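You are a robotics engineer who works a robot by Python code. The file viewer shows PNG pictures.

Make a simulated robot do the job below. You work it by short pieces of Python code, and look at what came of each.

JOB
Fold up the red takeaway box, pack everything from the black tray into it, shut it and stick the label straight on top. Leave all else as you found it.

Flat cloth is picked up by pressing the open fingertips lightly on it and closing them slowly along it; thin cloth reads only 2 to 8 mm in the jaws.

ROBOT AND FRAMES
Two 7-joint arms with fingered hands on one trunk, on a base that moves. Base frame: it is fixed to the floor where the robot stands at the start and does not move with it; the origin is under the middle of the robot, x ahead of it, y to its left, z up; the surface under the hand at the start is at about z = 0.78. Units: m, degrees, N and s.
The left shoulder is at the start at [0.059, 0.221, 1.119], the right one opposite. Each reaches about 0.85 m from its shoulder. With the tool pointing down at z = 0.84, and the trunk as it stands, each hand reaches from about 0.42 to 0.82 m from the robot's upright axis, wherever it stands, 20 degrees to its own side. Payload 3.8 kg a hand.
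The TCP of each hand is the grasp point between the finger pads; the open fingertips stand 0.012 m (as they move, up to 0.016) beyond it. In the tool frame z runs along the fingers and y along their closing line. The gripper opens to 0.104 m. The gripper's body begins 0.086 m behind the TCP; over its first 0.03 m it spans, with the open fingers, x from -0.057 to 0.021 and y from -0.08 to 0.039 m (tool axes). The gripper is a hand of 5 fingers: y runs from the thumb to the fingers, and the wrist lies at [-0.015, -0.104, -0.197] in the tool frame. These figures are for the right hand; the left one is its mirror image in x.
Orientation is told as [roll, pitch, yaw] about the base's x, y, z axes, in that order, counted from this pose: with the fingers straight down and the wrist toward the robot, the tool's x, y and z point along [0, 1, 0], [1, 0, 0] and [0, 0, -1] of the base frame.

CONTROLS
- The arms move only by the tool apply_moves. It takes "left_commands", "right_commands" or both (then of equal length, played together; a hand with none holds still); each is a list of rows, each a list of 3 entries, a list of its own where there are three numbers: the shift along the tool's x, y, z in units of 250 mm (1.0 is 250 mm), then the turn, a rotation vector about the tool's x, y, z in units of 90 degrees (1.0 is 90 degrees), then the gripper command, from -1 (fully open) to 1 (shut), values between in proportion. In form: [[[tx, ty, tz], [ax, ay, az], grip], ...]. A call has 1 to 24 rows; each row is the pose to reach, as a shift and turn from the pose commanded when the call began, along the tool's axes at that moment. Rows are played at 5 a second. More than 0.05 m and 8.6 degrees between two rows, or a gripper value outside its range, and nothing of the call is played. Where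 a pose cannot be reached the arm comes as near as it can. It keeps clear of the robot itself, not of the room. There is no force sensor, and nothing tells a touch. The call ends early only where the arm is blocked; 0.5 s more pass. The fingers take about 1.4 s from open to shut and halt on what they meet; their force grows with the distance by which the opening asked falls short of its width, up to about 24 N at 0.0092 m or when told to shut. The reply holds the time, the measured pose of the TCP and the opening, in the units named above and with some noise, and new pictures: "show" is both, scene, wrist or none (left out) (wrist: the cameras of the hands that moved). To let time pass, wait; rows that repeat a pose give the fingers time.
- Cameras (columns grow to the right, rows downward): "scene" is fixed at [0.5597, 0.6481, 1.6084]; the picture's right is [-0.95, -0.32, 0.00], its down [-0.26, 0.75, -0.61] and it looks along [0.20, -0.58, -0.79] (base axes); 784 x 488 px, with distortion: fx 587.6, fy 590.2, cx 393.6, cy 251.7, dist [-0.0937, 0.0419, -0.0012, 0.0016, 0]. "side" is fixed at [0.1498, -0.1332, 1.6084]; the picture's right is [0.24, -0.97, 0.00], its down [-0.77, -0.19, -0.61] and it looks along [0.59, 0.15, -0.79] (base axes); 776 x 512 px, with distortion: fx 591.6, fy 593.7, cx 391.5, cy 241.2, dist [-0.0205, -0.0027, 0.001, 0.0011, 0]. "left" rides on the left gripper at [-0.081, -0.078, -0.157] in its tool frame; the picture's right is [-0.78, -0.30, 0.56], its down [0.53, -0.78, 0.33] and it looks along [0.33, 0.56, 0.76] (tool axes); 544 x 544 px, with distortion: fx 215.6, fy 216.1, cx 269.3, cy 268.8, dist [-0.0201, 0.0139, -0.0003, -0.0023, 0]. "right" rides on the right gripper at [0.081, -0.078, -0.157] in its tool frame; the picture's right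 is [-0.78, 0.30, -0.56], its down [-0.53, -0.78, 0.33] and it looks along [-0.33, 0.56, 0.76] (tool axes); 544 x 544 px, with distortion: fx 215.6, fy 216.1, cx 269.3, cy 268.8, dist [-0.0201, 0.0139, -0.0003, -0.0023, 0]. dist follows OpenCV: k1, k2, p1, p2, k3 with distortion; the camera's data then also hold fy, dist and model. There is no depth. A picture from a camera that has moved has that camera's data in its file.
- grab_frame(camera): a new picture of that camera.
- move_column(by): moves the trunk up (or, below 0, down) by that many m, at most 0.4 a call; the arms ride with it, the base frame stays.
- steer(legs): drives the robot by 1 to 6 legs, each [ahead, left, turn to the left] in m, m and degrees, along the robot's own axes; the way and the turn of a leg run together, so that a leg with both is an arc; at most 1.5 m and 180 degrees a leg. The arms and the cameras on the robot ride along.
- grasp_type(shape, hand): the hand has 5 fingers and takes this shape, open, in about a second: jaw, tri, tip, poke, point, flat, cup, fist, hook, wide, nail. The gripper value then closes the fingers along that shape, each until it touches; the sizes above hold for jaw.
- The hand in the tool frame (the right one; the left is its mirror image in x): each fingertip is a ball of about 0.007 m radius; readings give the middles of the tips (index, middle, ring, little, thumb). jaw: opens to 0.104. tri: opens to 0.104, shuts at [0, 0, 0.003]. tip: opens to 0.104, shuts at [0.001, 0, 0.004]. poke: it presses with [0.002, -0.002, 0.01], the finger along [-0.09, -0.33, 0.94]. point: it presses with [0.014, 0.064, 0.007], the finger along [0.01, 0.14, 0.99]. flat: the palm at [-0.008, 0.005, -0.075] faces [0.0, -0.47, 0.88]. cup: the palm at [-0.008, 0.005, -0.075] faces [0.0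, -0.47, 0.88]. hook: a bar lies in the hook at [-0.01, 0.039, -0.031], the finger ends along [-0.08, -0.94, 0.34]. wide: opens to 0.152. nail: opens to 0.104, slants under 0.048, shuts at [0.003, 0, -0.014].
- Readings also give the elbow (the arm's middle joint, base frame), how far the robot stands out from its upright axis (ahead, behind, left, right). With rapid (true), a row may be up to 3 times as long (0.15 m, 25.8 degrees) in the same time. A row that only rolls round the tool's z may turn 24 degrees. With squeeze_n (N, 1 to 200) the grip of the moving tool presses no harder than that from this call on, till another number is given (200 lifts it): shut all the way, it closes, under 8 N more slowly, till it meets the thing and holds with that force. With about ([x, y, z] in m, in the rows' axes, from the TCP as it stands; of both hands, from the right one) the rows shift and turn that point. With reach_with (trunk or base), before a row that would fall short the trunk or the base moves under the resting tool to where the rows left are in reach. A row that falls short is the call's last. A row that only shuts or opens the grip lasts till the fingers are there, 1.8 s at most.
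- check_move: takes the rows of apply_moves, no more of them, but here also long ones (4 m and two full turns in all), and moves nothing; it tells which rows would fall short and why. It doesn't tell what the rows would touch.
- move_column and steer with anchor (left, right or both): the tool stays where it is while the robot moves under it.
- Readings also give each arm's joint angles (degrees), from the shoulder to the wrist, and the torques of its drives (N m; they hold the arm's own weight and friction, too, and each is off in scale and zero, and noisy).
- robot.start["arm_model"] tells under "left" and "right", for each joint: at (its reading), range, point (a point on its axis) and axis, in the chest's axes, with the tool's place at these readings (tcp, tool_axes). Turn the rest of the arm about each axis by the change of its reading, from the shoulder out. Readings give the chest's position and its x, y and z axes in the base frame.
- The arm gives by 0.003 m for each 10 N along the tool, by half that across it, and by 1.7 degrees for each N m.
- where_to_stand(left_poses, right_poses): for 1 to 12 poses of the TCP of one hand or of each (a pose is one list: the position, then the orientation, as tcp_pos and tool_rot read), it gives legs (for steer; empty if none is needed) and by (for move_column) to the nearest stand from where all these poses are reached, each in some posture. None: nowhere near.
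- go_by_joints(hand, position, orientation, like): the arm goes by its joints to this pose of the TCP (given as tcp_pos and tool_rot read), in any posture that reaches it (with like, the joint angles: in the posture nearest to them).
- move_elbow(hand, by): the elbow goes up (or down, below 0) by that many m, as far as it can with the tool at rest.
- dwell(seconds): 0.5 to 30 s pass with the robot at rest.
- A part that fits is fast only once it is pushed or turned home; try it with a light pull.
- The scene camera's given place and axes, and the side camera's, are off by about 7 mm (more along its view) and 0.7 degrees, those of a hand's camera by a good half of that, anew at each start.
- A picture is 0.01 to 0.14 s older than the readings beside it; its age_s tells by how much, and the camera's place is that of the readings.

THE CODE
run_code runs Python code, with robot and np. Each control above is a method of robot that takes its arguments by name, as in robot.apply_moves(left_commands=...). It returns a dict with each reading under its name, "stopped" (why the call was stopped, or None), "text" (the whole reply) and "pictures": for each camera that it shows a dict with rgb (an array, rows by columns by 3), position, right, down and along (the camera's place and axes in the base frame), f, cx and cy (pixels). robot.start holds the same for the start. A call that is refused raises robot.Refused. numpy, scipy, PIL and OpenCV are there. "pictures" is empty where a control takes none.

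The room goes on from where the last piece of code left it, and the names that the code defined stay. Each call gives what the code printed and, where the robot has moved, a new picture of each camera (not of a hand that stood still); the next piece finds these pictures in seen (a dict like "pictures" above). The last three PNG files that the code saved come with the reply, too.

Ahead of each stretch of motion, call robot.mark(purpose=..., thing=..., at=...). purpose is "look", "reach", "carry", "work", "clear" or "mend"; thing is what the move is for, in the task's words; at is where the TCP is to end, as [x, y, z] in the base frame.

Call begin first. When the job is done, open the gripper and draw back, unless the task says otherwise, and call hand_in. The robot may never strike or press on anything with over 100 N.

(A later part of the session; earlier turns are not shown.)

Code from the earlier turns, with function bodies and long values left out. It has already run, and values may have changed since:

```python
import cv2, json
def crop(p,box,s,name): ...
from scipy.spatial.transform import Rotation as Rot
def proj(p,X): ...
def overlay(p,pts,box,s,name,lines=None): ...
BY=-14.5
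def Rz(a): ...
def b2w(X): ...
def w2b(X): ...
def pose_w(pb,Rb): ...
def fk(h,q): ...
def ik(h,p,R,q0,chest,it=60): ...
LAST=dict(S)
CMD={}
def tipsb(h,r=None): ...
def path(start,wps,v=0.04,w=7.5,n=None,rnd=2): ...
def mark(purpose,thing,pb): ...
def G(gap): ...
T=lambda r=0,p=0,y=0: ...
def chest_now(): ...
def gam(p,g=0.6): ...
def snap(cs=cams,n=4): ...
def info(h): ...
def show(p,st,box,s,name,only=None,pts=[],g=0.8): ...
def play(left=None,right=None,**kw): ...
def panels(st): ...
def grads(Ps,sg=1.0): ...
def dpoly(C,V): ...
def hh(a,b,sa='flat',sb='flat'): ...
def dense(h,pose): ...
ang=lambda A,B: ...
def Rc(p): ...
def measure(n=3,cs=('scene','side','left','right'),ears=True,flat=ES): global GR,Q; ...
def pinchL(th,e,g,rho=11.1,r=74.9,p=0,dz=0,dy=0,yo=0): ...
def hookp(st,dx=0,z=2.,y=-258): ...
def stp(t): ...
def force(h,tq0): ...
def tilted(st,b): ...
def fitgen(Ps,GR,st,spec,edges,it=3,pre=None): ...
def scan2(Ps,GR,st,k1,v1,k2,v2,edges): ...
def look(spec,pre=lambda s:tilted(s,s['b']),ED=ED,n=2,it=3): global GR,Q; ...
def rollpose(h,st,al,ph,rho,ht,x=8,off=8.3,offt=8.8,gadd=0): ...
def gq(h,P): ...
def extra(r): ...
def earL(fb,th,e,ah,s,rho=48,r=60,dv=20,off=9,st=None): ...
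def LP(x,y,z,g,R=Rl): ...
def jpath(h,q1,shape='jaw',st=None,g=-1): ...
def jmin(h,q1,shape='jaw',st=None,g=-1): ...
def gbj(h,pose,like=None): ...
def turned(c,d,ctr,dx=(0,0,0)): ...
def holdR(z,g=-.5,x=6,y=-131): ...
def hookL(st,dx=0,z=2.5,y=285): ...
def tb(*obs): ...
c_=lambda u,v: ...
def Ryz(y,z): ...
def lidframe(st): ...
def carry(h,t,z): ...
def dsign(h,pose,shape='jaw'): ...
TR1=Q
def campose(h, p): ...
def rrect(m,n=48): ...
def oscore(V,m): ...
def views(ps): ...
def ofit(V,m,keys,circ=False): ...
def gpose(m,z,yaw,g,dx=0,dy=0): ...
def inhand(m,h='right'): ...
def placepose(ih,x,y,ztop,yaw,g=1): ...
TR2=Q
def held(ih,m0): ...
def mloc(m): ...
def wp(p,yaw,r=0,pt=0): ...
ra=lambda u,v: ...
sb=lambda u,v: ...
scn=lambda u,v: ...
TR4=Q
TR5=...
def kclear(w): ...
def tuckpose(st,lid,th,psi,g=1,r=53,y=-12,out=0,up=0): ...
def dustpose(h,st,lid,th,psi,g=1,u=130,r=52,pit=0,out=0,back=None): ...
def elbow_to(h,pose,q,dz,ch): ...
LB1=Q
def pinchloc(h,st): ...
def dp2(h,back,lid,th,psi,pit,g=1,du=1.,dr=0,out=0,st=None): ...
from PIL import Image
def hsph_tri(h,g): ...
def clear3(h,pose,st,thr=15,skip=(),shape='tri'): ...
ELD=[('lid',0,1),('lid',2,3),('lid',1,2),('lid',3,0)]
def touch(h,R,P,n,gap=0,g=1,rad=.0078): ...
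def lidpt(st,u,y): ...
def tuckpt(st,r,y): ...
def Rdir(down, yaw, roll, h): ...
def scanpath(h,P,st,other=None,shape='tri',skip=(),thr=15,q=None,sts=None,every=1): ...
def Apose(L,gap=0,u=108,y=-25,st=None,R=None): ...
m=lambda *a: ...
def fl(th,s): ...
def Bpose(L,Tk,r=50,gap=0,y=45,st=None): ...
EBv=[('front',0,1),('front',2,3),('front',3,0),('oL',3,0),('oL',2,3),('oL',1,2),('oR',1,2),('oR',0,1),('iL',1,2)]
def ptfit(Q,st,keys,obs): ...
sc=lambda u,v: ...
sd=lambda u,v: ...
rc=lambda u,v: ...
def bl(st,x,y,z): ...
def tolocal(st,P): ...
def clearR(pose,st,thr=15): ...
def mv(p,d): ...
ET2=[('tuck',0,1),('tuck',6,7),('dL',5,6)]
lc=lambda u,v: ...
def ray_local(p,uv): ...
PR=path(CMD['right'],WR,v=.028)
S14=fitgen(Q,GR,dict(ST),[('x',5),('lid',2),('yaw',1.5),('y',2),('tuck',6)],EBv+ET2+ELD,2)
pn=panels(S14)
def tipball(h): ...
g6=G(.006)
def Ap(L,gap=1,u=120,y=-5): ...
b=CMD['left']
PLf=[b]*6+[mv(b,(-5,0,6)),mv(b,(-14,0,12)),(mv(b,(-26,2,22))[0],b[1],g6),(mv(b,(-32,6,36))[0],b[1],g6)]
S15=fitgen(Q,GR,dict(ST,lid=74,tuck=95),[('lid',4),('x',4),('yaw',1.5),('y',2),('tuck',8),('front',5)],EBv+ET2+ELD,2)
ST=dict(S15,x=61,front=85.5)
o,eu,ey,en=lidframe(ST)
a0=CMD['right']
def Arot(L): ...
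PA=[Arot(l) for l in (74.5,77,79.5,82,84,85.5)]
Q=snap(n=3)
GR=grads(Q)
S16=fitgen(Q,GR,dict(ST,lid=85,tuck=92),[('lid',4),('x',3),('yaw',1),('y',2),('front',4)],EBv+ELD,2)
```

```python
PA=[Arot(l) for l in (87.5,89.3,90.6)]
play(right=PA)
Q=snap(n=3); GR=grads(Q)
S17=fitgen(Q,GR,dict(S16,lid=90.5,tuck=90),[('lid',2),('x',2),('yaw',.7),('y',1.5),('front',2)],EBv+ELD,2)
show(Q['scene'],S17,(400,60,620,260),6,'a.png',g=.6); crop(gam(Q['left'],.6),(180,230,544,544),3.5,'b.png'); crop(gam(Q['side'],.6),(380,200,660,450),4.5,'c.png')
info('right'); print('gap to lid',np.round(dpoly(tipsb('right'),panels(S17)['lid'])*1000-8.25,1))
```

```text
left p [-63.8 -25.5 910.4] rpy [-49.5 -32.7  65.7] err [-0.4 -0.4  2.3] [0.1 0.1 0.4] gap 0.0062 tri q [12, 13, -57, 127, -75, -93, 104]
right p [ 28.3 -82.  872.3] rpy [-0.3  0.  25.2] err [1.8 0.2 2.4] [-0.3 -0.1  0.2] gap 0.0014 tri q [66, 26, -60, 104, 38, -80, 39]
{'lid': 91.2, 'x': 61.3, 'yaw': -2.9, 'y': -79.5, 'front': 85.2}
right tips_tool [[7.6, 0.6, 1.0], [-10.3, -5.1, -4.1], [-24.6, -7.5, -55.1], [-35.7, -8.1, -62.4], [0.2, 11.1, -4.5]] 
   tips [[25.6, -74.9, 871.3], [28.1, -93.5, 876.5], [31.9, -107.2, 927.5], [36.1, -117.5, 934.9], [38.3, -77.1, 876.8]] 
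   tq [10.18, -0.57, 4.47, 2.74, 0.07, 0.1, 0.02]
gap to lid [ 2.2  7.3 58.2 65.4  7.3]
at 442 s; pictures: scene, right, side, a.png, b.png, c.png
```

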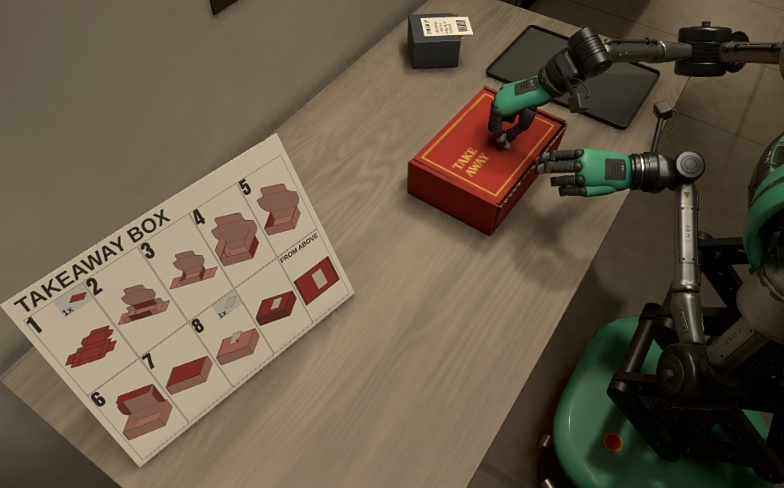

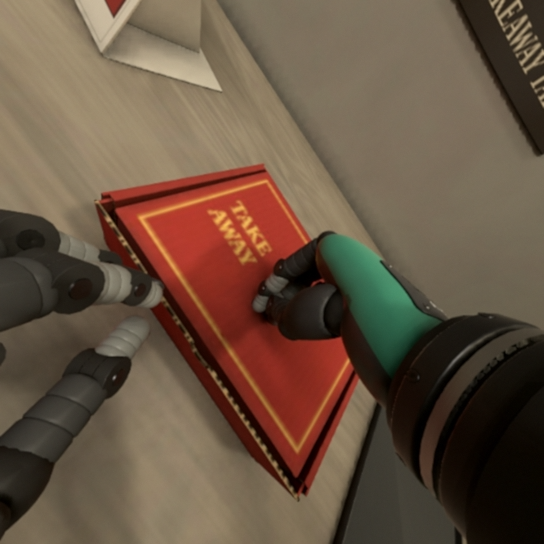

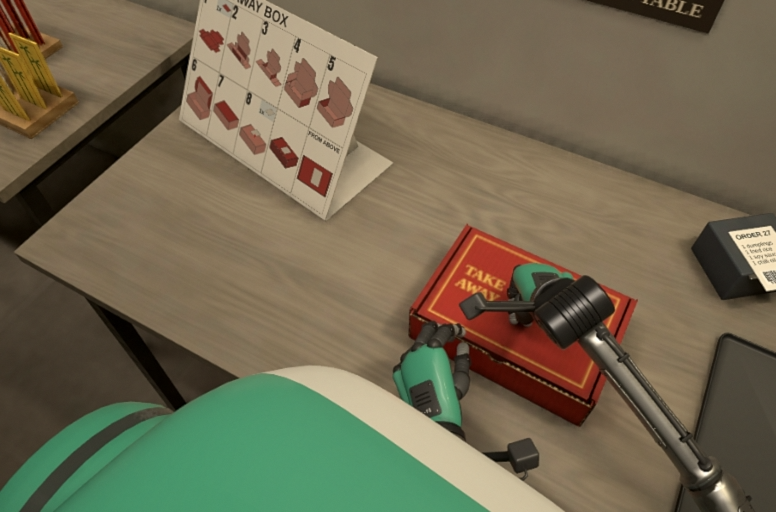

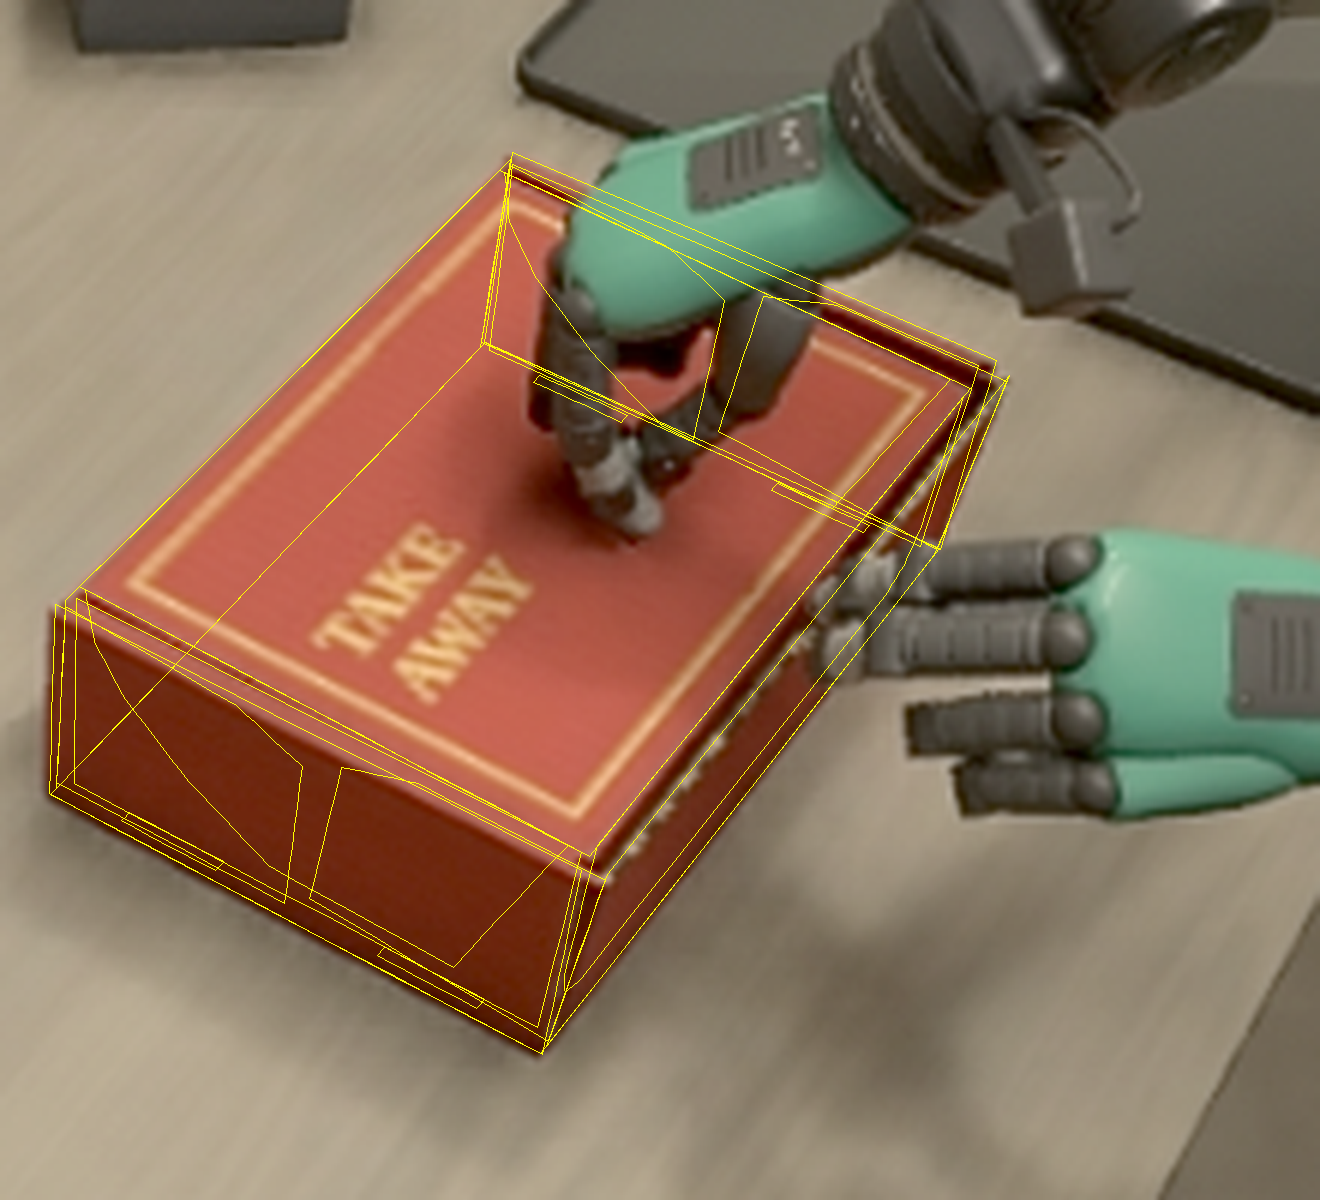

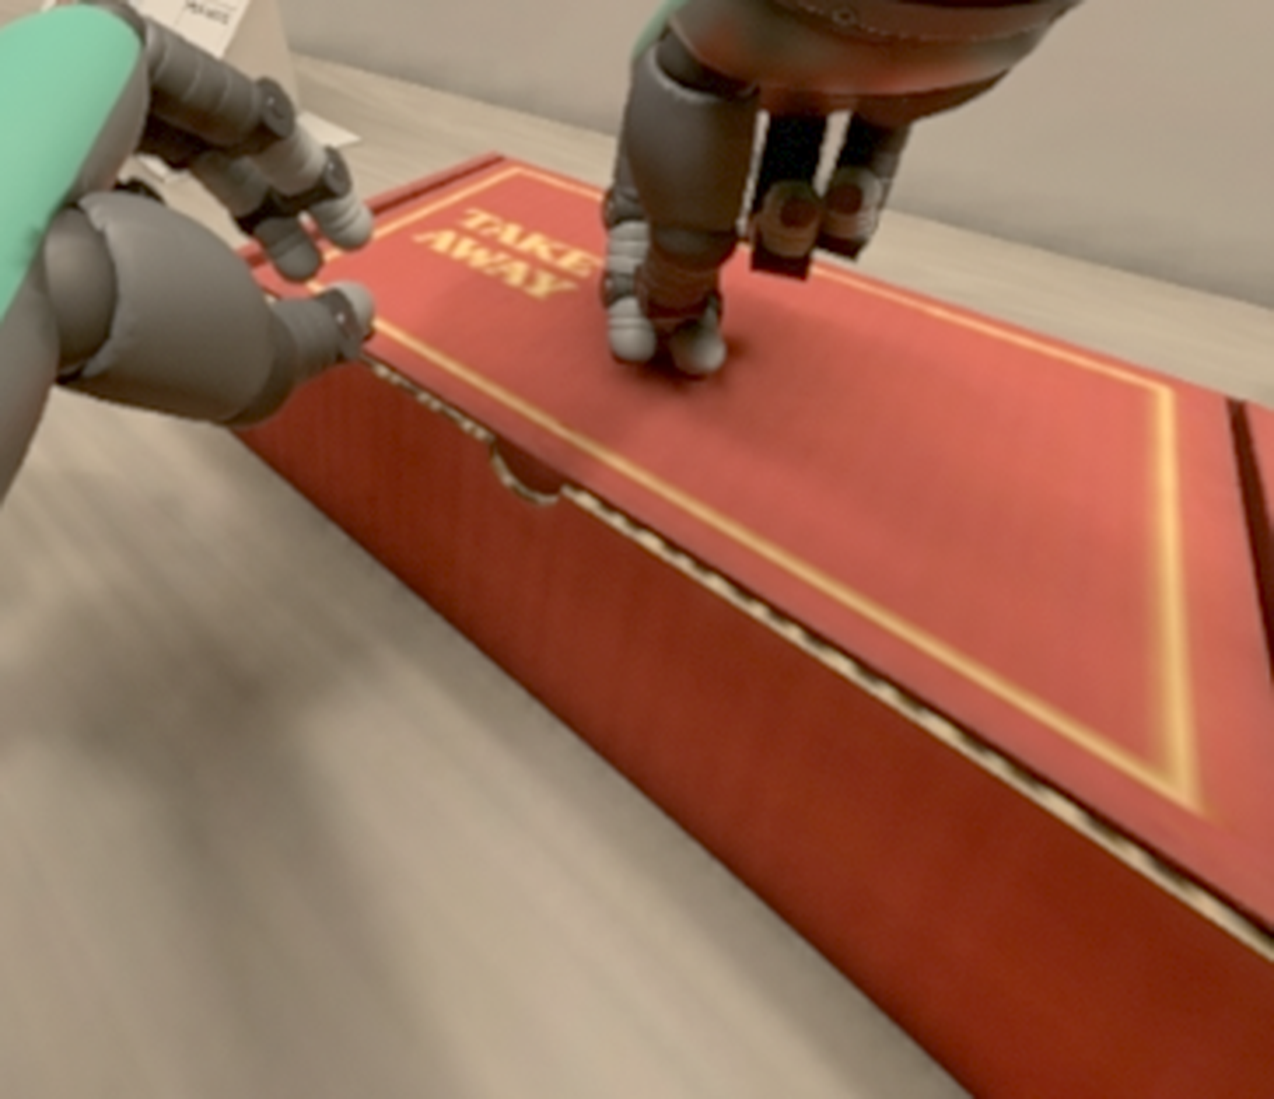

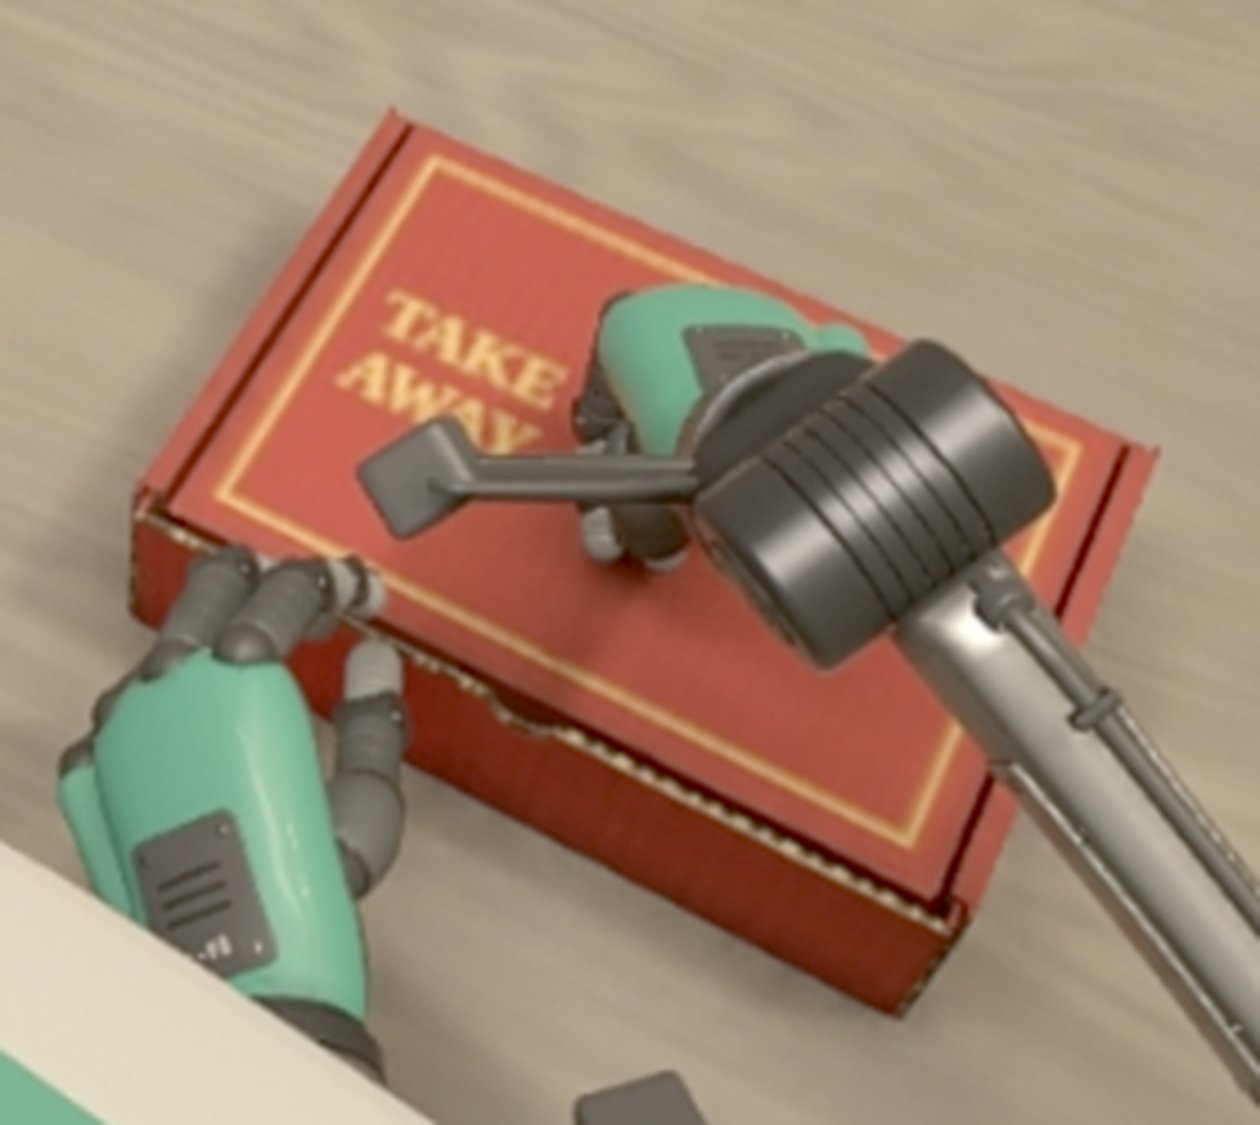

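```python
ST=dict(S17)
Q=snap(n=16)
LABC=np.array([[353.9,-323,852],[399.9,-382.5,854],[311,-454.8,851],[263.4,-393.5,850]])/1000
def labview(p,half=0.11,out=600,g=.7):
    c=b2w(LABC.mean(0)+[-.015,-.012,-.02]); u=proj(p,c); r=half*p['f']/np.linalg.norm(c-p['position']); r=max(r,25)
    box=(int(u[0]-r),int(u[1]-r),int(u[0]+r),int(u[1]+r)); return np.array(Image.fromarray(gam(p,g)['rgb']).crop(box).resize((out,out),Image.LANCZOS))
ims=[labview(Q['scene']),labview(Q['side'])]+[labview(X['right']) for X in (TR1,TR2,TR4,TR5,LB1)]+[labview(LB1['side'])]
Image.fromarray(np.vstack([np.hstack(ims[:4]),np.hstack(ims[4:])])).resize((2000,1000)).save('a.png')
crop(gam(Q['scene'],.8),(170,220,360,400),7,'b.png')
for X in (TR1,TR2,TR4,TR5,LB1): print(np.round(w2b(X['right']['position']),3))
```

```text
[-0.126 -0.365  1.065]
[ 0.063 -0.319  0.958]
[ 0.08  -0.361  0.96 ]
[ 0.051 -0.435  1.014]
[ 0.053 -0.362  1.117]
at 442 s; pictures: a.png, b.png
```

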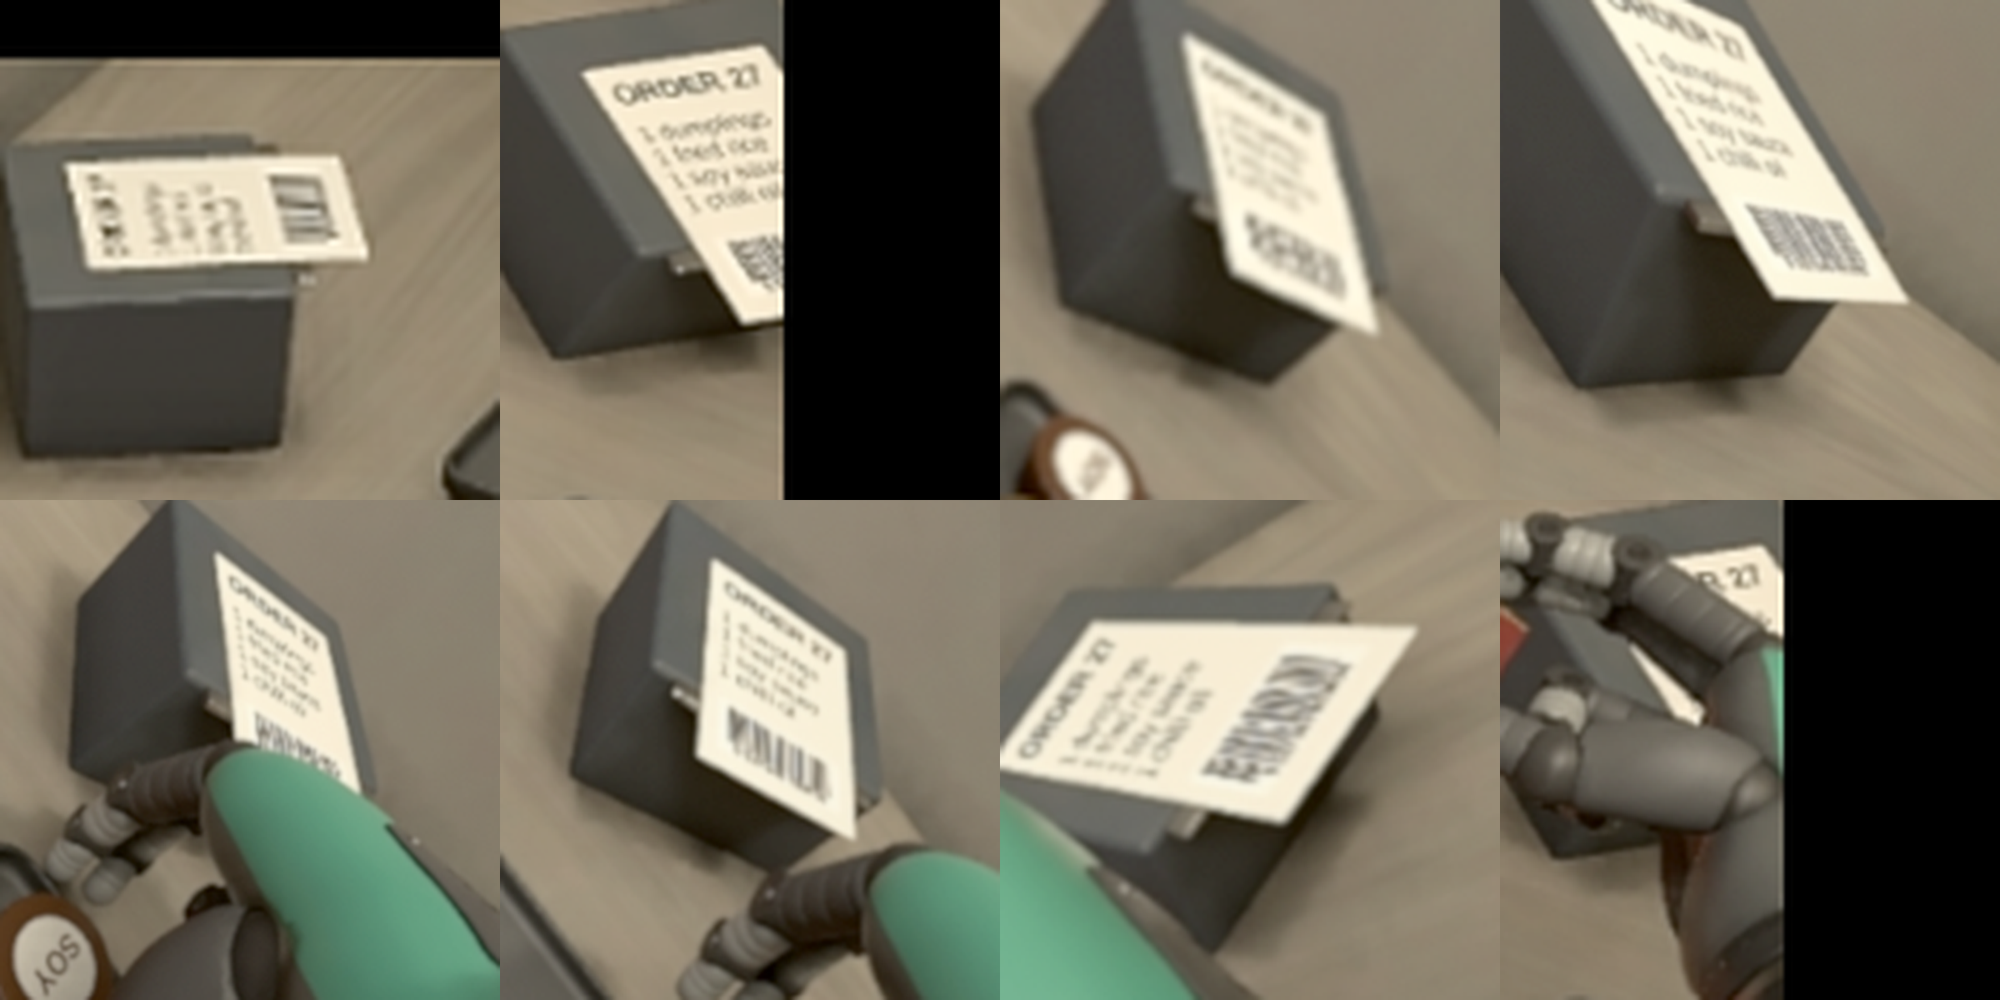

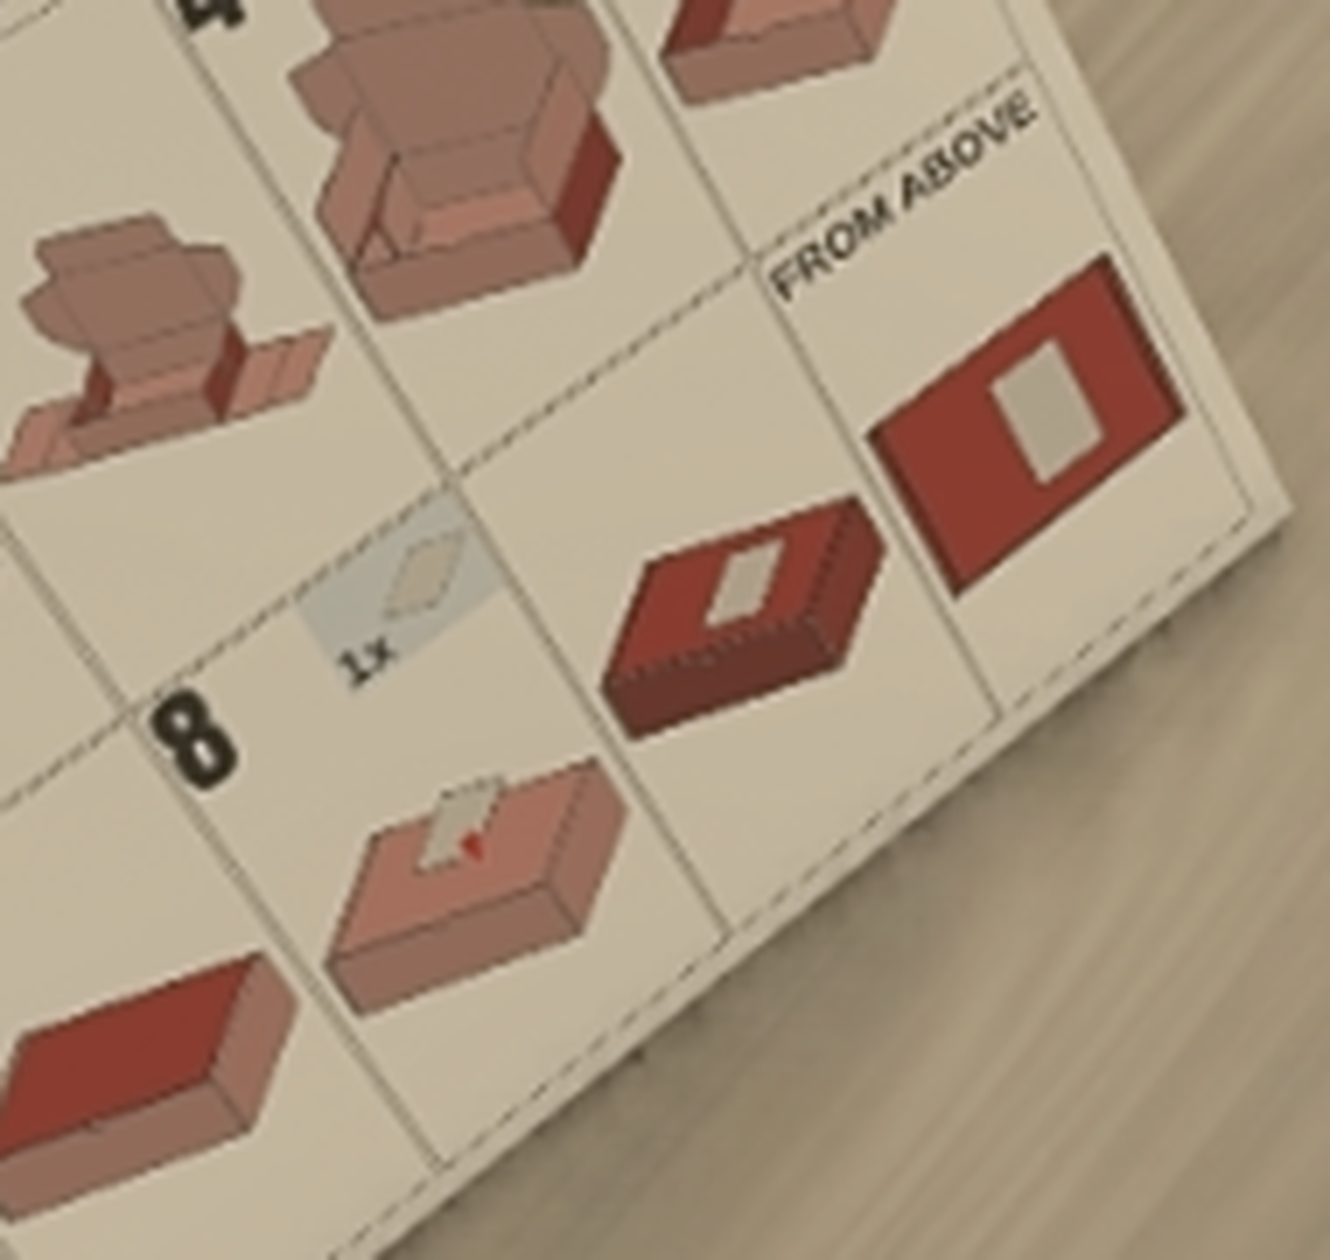

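```python
def rectify(p,src,W=276,H=182,s=3,pad=15):
    dst=np.float32([[pad,pad],[pad+W,pad],[pad+W,pad+H],[pad,pad+H]])*s
    M=cv2.getPerspectiveTransform(np.float32(src),dst); return cv2.warpPerspective(p['rgb'],M,((W+2*pad)*s,(H+2*pad)*s),flags=cv2.INTER_CUBIC),M
f=lambda u,v:[170+u/7-.5,220+v/7-.5]
im1,M1=rectify(Q['scene'],[f(868,435),f(1108,255),f(1185,412),f(957,597)])
lab=cv2.perspectiveTransform(np.float32([[f(992,383),f(1055,338),f(1103,437),f(1043,487)]]),M1)[0]/3-15-[138,91]; print(lab,lab.mean(0))
cs=[proj(Q['scene'],b2w(bl(ST,x,y,83))) for x,y in ((91,138),(91,-138),(-91,-138),(-91,138))]
im2,_=rectify(Q['scene'],cs)
cs=[proj(Q['side'],b2w(bl(ST,x,y,83))) for x,y in ((91,138),(91,-138),(-91,-138),(-91,138))]
im3,_=rectify(Q['side'],cs)
Image.fromarray(np.hstack([im1,im2])).save('a.png')
crop(gam(Q['side'],.8),(270,130,360,210),12,'b.png')
```

```text
[[-17.52204895 -58.22874832]
 [ 55.06007385 -55.82728195]
 [ 53.14222717  56.44050598]
 [-20.30354309  58.08535767]] [17.59417725  0.11745834]
at 442 s; pictures: a.png, b.png
```

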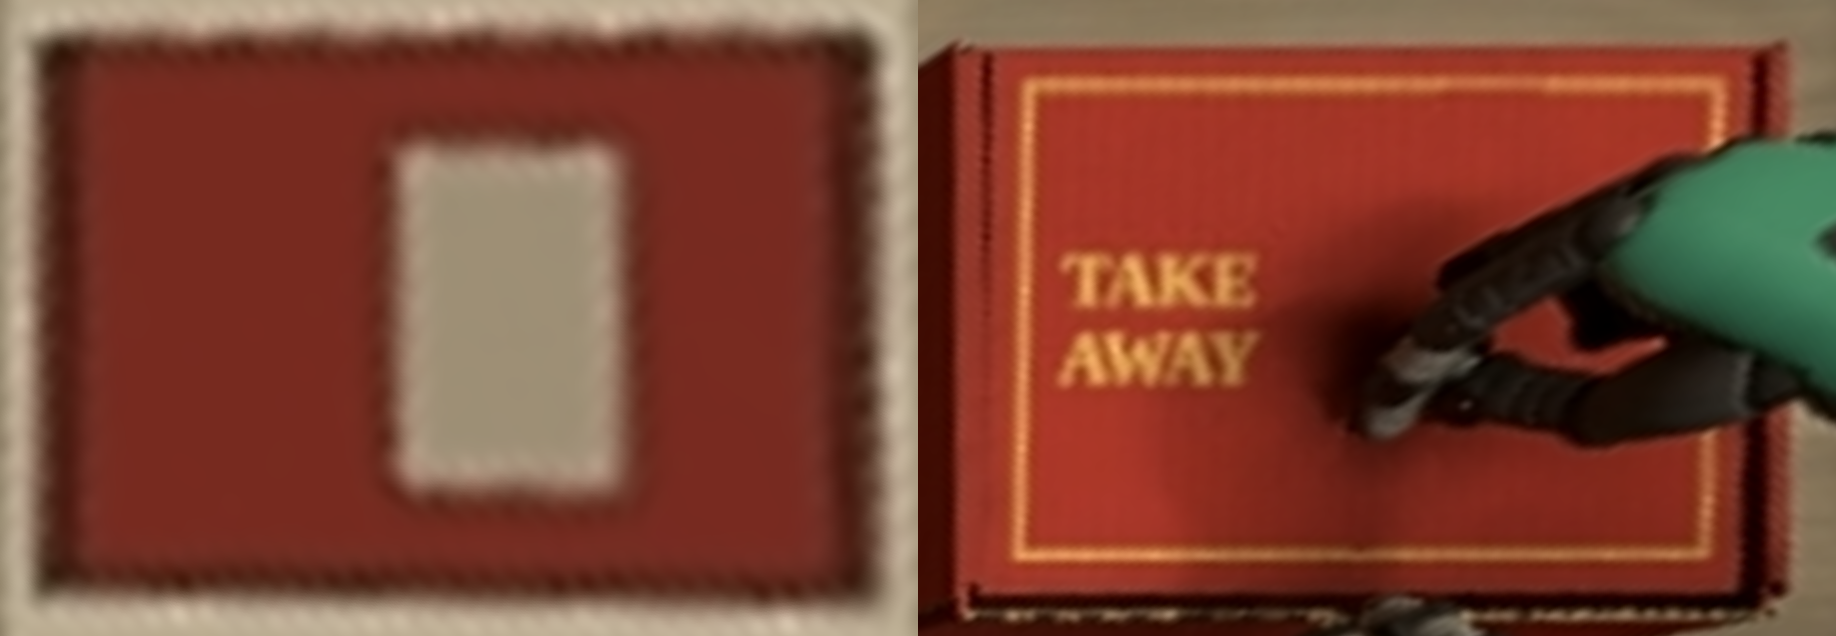

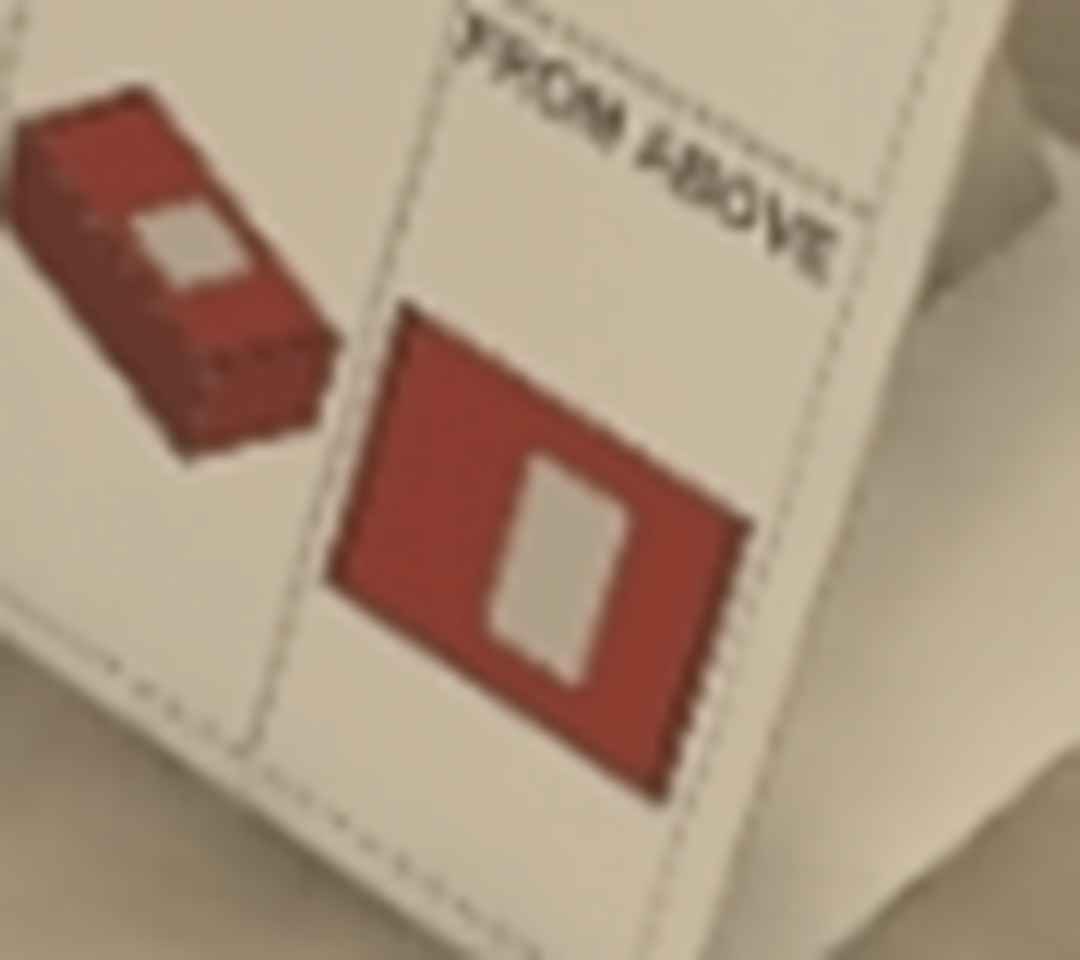

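```python
print(LAST['stands out'],LAST['trunk travel left (down, up)'],LAST['robot x, y, heading'])
def wristgeo(h,q,ch):
    t,Rt,pts,axs=fk(h,np.array(q,float)); return pts@ch[1].T+ch[0],axs@ch[1].T
def cyl(c,a,r,lo,hi):
    u=np.cross(a,[0.3,0.5,0.8]); u/=np.linalg.norm(u); v=np.cross(a,u); th=np.linspace(0,2*np.pi,25)
    return [c+a*s+r*(np.cos(th)[:,None]*u+np.sin(th)[:,None]*v) for s in (lo,hi)]+[np.array([c,c+a*hi])]
ch=chest_now(); L=[]
for h in ('left','right'):
    pts,axs=wristgeo(h,LAST[h+'_joint angles'],ch); print(h,np.round(pts[5],3),np.round(axs[5],2))
    L+=cyl(pts[5],axs[5],.03,-.025,.06)+[pts[3:7]]
overlay(gam(Q['scene'],.6),[],(500,0,784,300),4,'a.png',lines=[b2w(l) for l in L]); overlay(gam(Q['side'],.6),[],(440,230,776,512),4,'b.png',lines=[b2w(l) for l in L])
```

```text
[0.585, 0.387, 0.338, 0.395] [-0.202, 0.255] [0.0966, -0.0836, -14.5]
left [-0.271 -0.097  0.951] [ 0.12 -0.44 -0.89]
right [-0.059 -0.139  1.069] [ 0.78 -0.49  0.38]
at 442 s; pictures: a.png, b.png
```

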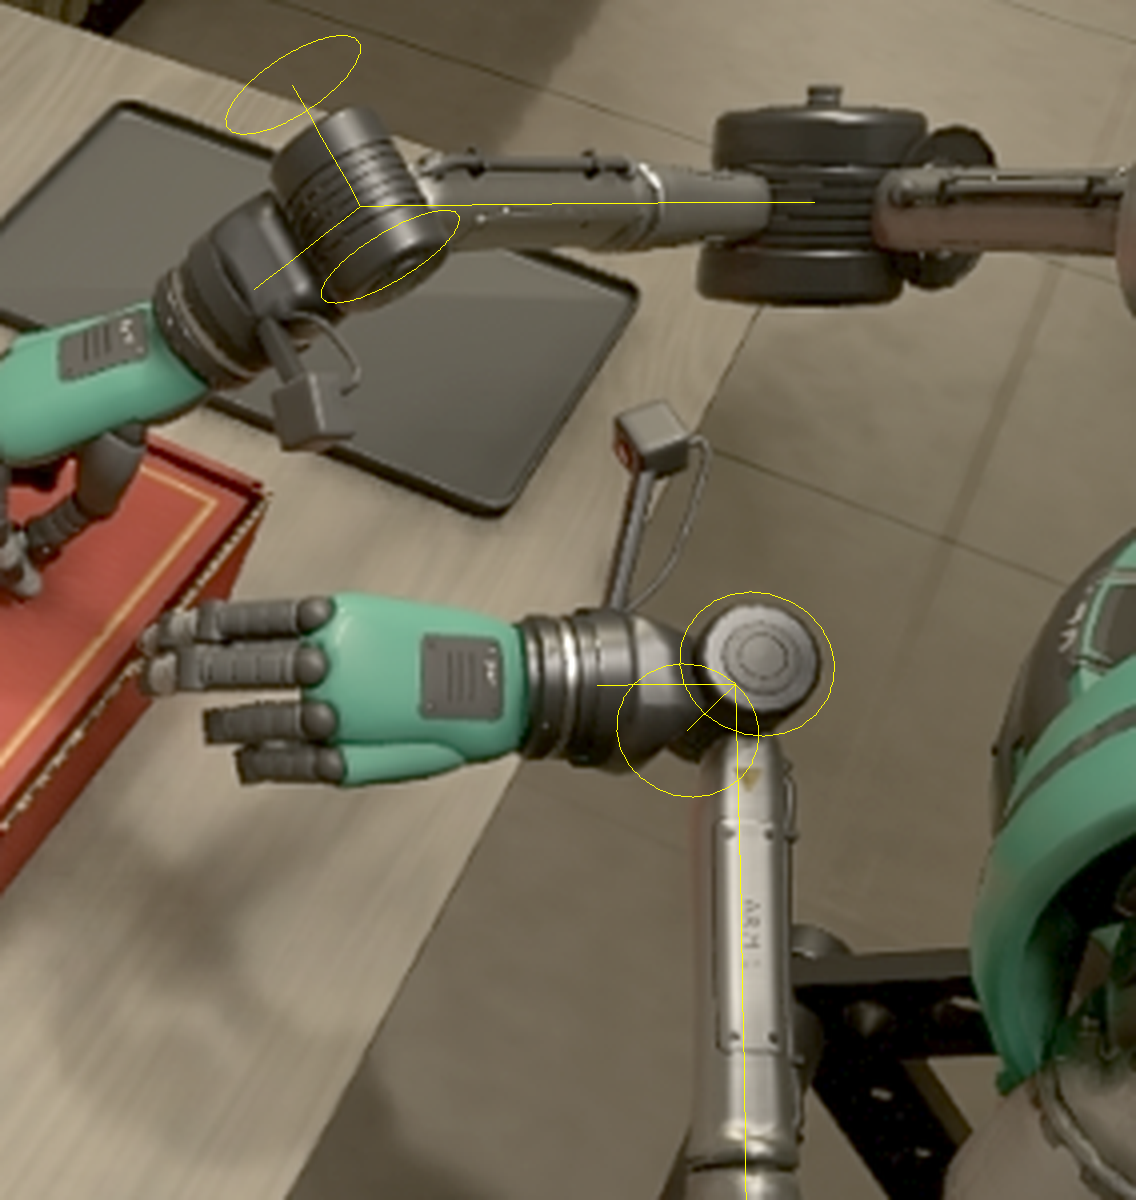

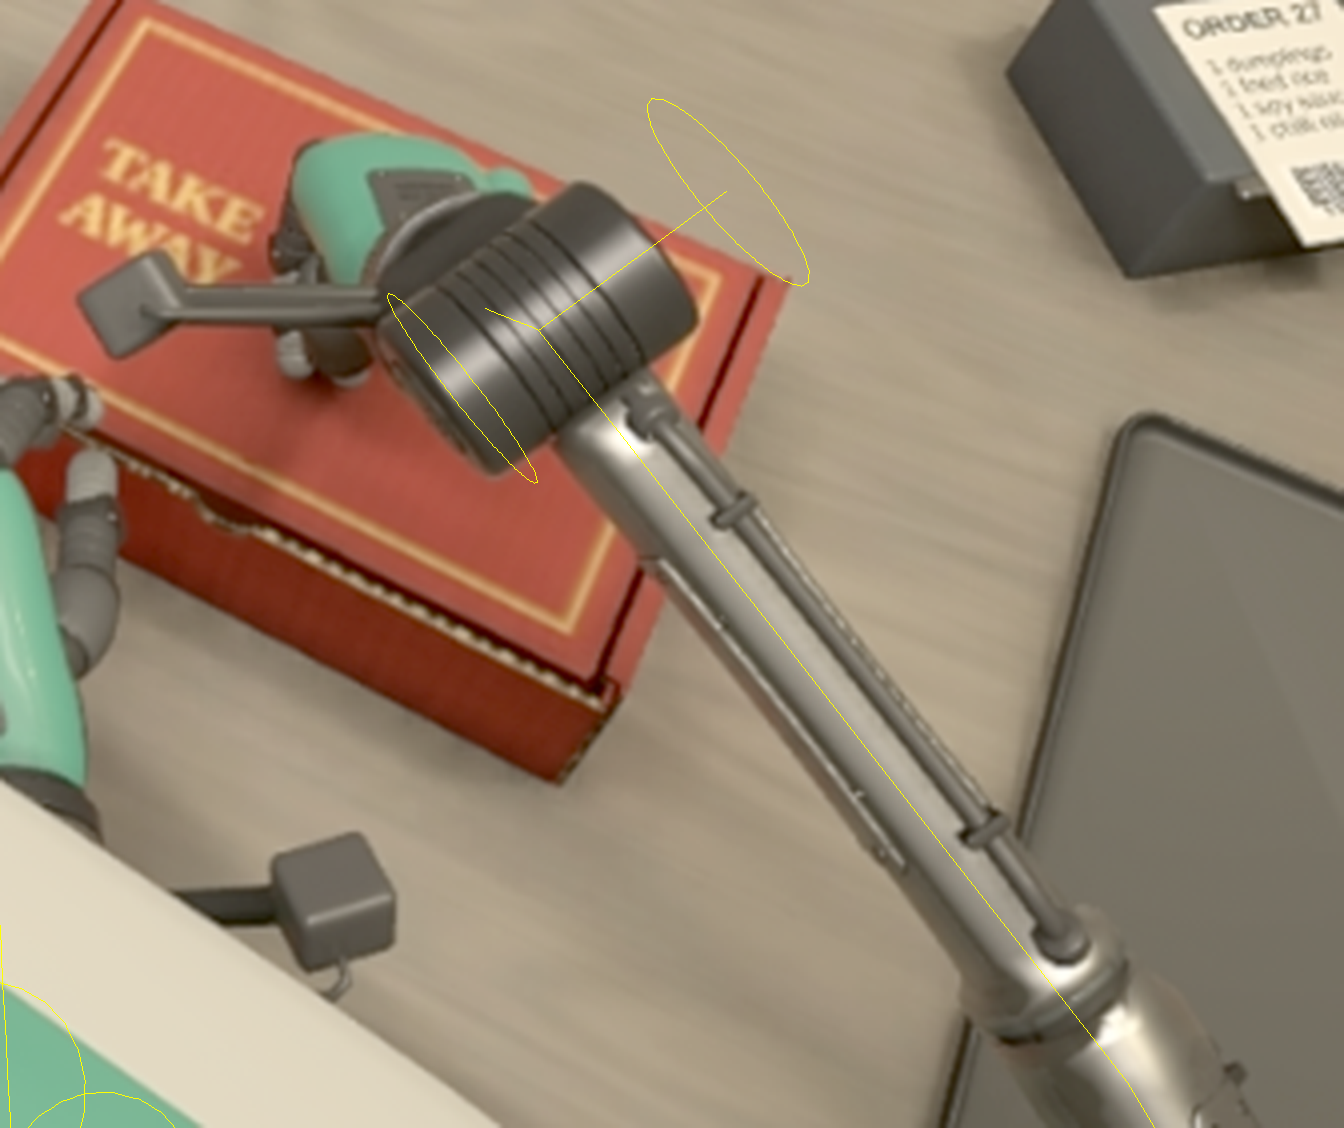

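```python
LAX=38.5; hv=np.array([np.cos(np.radians(LAX)),np.sin(np.radians(LAX)),0]); lv=np.array([-hv[1],hv[0],0])
LE=(LABC[2]+LABC[3])/2; AL=27
Rp=Rdir(AL,LAX,0,'right'); pick=(LE+hv*.013+[0,0,.001],Rp,1)
Rpl=Rdir(AL,ST['yaw'],0,'right'); place=(bl(ST,-44,-17.5,83+17),Rpl,1)
RL=T(0,0,-35); press=(bl(ST,45,-17.5,83+12),RL,1)
w=lambda p:[float(a) for a in pose_w(p[0],p[1])]
r=robot.where_to_stand(right_poses=[w(pick),w(place)],left_poses=[w(press)]); print(r['text'])
x0,y0,h0=LAST['robot x, y, heading']; S0=w2b([x0,y0,0]); ch0=chest_now(); print(S0,ch0[0])
def chest_at(x,y,yaw,dz=0):
    Rr=Rz(yaw-(h0-BY)); return np.array([x,y,0])+Rr@(ch0[0]-S0)+[0,0,dz],Rr@ch0[1]
def follow(h,start,wps,q,ch):
    for p in path(start,wps,v=.02,w=5): q,e,pts=ik(h,np.array(p[0]),p[1],q,ch)
    return q,e,pts
for stand in ((-.50,-.09,0),(-.47,-.22,0),(-.45,-.22,0),(-.47,-.21,12),(-.48,-.25,12),(-.48,-.22,20),(-.44,-.18,5),(-.46,-.27,5)):
    ch=chest_at(*stand); Rr=Rz(stand[2]); mvb=lambda p:(np.array([stand[0],stand[1],0])+Rr@(p[0]-S0),Rr@p[1],p[2])
    st0=mvb(mv(CMD['right'],(0,0,60))); q=np.array(LAST['right_joint angles'])
    q,e,pts=follow('right',st0,[pick],q,ch); print(stand,'pick',np.round(q).astype(int),round(e*1000),'elb',np.round(pts[3],2),'wr',np.round(pts[5],3),'d %.3f'%np.linalg.norm(pts[5]-pts[1]))
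    q,e,pts=follow('right',pick,[mv(pick,(-60,-20,90)),mv(place,(0,0,60)),place],q,ch); print('      place',np.round(q).astype(int),round(e*1000),'elb',np.round(pts[3],2),'wr',np.round(pts[5],3))
    q,e,pts=follow('left',mvb(CMD['left']),[mv(press,(0,0,60)),press],np.array(LAST['left_joint angles']),ch); print('      press',np.round(q).astype(int),round(e*1000),'elb',np.round(pts[3],2))
print(hh(press,place,'jaw','jaw'))
```

```text
legs: [[0.0, -0.15, 0.0]]
by: -0.2
[-0.5005873  -0.08969402  0.        ] [-0.48525052 -0.09068558  1.1269    ]
(-0.5, -0.09, 0) pick [  65   21   -7   17  129  -59 -114] 58 elb [-0.19 -0.41  1.02] wr [ 0.084 -0.524  0.874] d 0.622
      place [ 22  19 -59 111 105  64 -97] 0 elb [-0.37 -0.38  0.85] wr [-0.207 -0.098  0.878]
      press [ 60  11 -40  84  36 -79   7] 0 elb [-0.21  0.17  0.95]
(-0.47, -0.22, 0) pick [  75   17 -110   11   56   58   48] 2 elb [-0.16 -0.5   0.99] wr [ 0.13  -0.566  0.849] d 0.623
      place [ 56   2 -95  93 126  97 -88] 0 elb [-0.21 -0.43  0.92] wr [-0.207 -0.098  0.878]
      press [ 54  34 -37 100  51 -77   4] 0 elb [-0.22  0.15  0.96]
(-0.45, -0.22, 0) pick [  77   31 -102   37   54   51   37] 0 elb [-0.15 -0.57  1.01] wr [ 0.132 -0.567  0.848] d 0.607
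      place [ 50   3 -92  96 120  96 -92] 0 elb [-0.21 -0.43  0.9 ] wr [-0.207 -0.098  0.878]
      press [ 51  36 -36 105  51 -78   6] 0 elb [-0.21  0.16  0.95]
(-0.47, -0.21, 12) pick [ 63  50 -76  47  40  47  38] 0 elb [-0.16 -0.58  1.  ] wr [ 0.132 -0.567  0.848] d 0.592
      place [ 36  13 -74 103 109  90 -97] 0 elb [-0.23 -0.43  0.86] wr [-0.207 -0.098  0.878]
      press [ 62  17 -45  86  49 -76  -1] 0 elb [-0.24  0.13  0.96]
(-0.48, -0.25, 12) pick [ 62  45 -72  47  38  43  36] 0 elb [-0.16 -0.6   0.99] wr [ 0.132 -0.567  0.848] d 0.592
      place [ 31   3 -67  94 102  82 -98] 0 elb [-0.27 -0.42  0.85] wr [-0.207 -0.098  0.878]
      press [ 64  21 -45  84  54 -74  -5] 0 elb [-0.25  0.11  0.97]
(-0.48, -0.22, 20) pick [ 39  55 -39  55  20  42  44] 0 elb [-0.17 -0.59  0.97] wr [ 0.132 -0.567  0.848] d 0.578
      place [  -6  -17  -32  106 -117  -46   86] 0 elb [-0.44 -0.33  0.85] wr [-0.207 -0.098  0.878]
      press [ 68   6 -50  73  51 -73  -7] 0 elb [-0.26  0.1   0.98]
(-0.44, -0.18, 5) pick [ 73  45 -96  46  51  52  36] 0 elb [-0.15 -0.57  1.02] wr [ 0.132 -0.567  0.848] d 0.594
      place [ 48  15 -91 107 118 100 -93] 0 elb [-0.18 -0.43  0.89] wr [-0.207 -0.098  0.878]
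      press [ 54  24 -40 101  44 -81   7] 0 elb [-0.21  0.16  0.94]
(-0.46, -0.27, 5) pick [ 68  37 -81  47  42  41  32] 0 elb [-0.16 -0.62  0.99] wr [ 0.132 -0.567  0.848] d 0.592
      place [ 32  -6 -73  87 101  82 -97] 0 elb [-0.27 -0.42  0.86] wr [-0.207 -0.098  0.878]
      press [ 56  36 -39  97  57 -75  -1] 0 elb [-0.24  0.13  0.97]
48
at 442 s; pictures: scene, side
```

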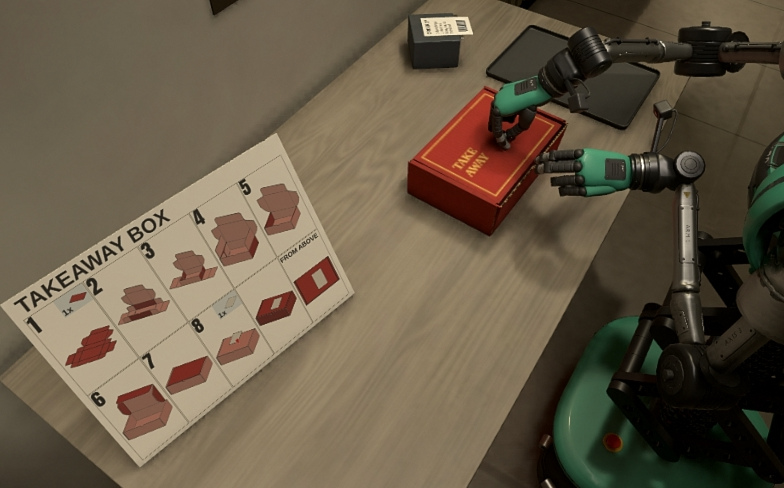

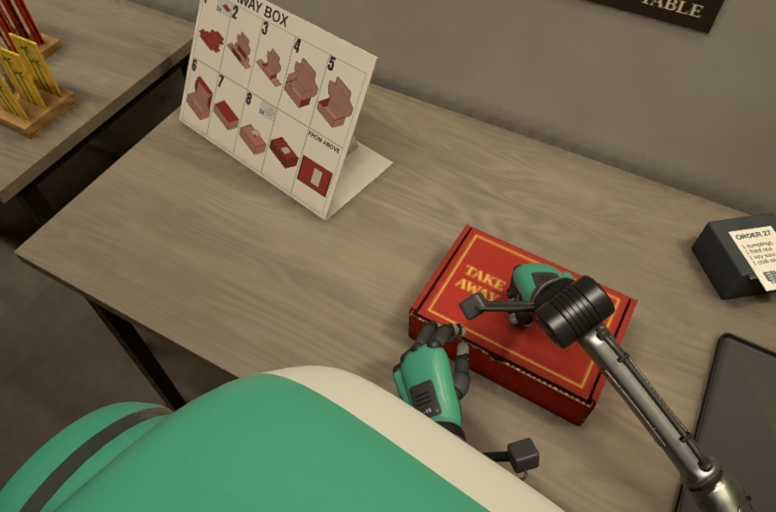

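```python
ps=robot.start['pictures']
a=np.array(Image.fromarray(gam(ps['scene'],.6)['rgb']).resize((980,610))); b=np.array(Image.fromarray(gam(ps['side'],.6)['rgb']).resize((925,610)))
Image.fromarray(np.hstack([a,b])).save('a.png')
Image.fromarray(np.hstack([gam(ps['left'],.6)['rgb'],gam(ps['right'],.6)['rgb'],gam(TR1['right'],.6)['rgb']])).save('b.png')
def foot(x,y,yaw,z=.2,fr=.33): return np.array([[x,y,0]])+(Rz(yaw)@np.array([[fr,.3,z],[fr,-.3,z],[-.387,-.3,z],[-.387,.3,z],[fr,.3,z]]).T).T
overlay(gam(Q['scene'],.5),[],(450,0,784,488),2.5,'c.png',lines=[b2w(foot(-.5,-.09,0)),b2w(foot(-.48,-.22,12))])
print(robot.start['stands out'])
```

```text
[0.594, 0.316, 0.391, 0.564]
at 442 s; pictures: a.png, b.png, c.png
```

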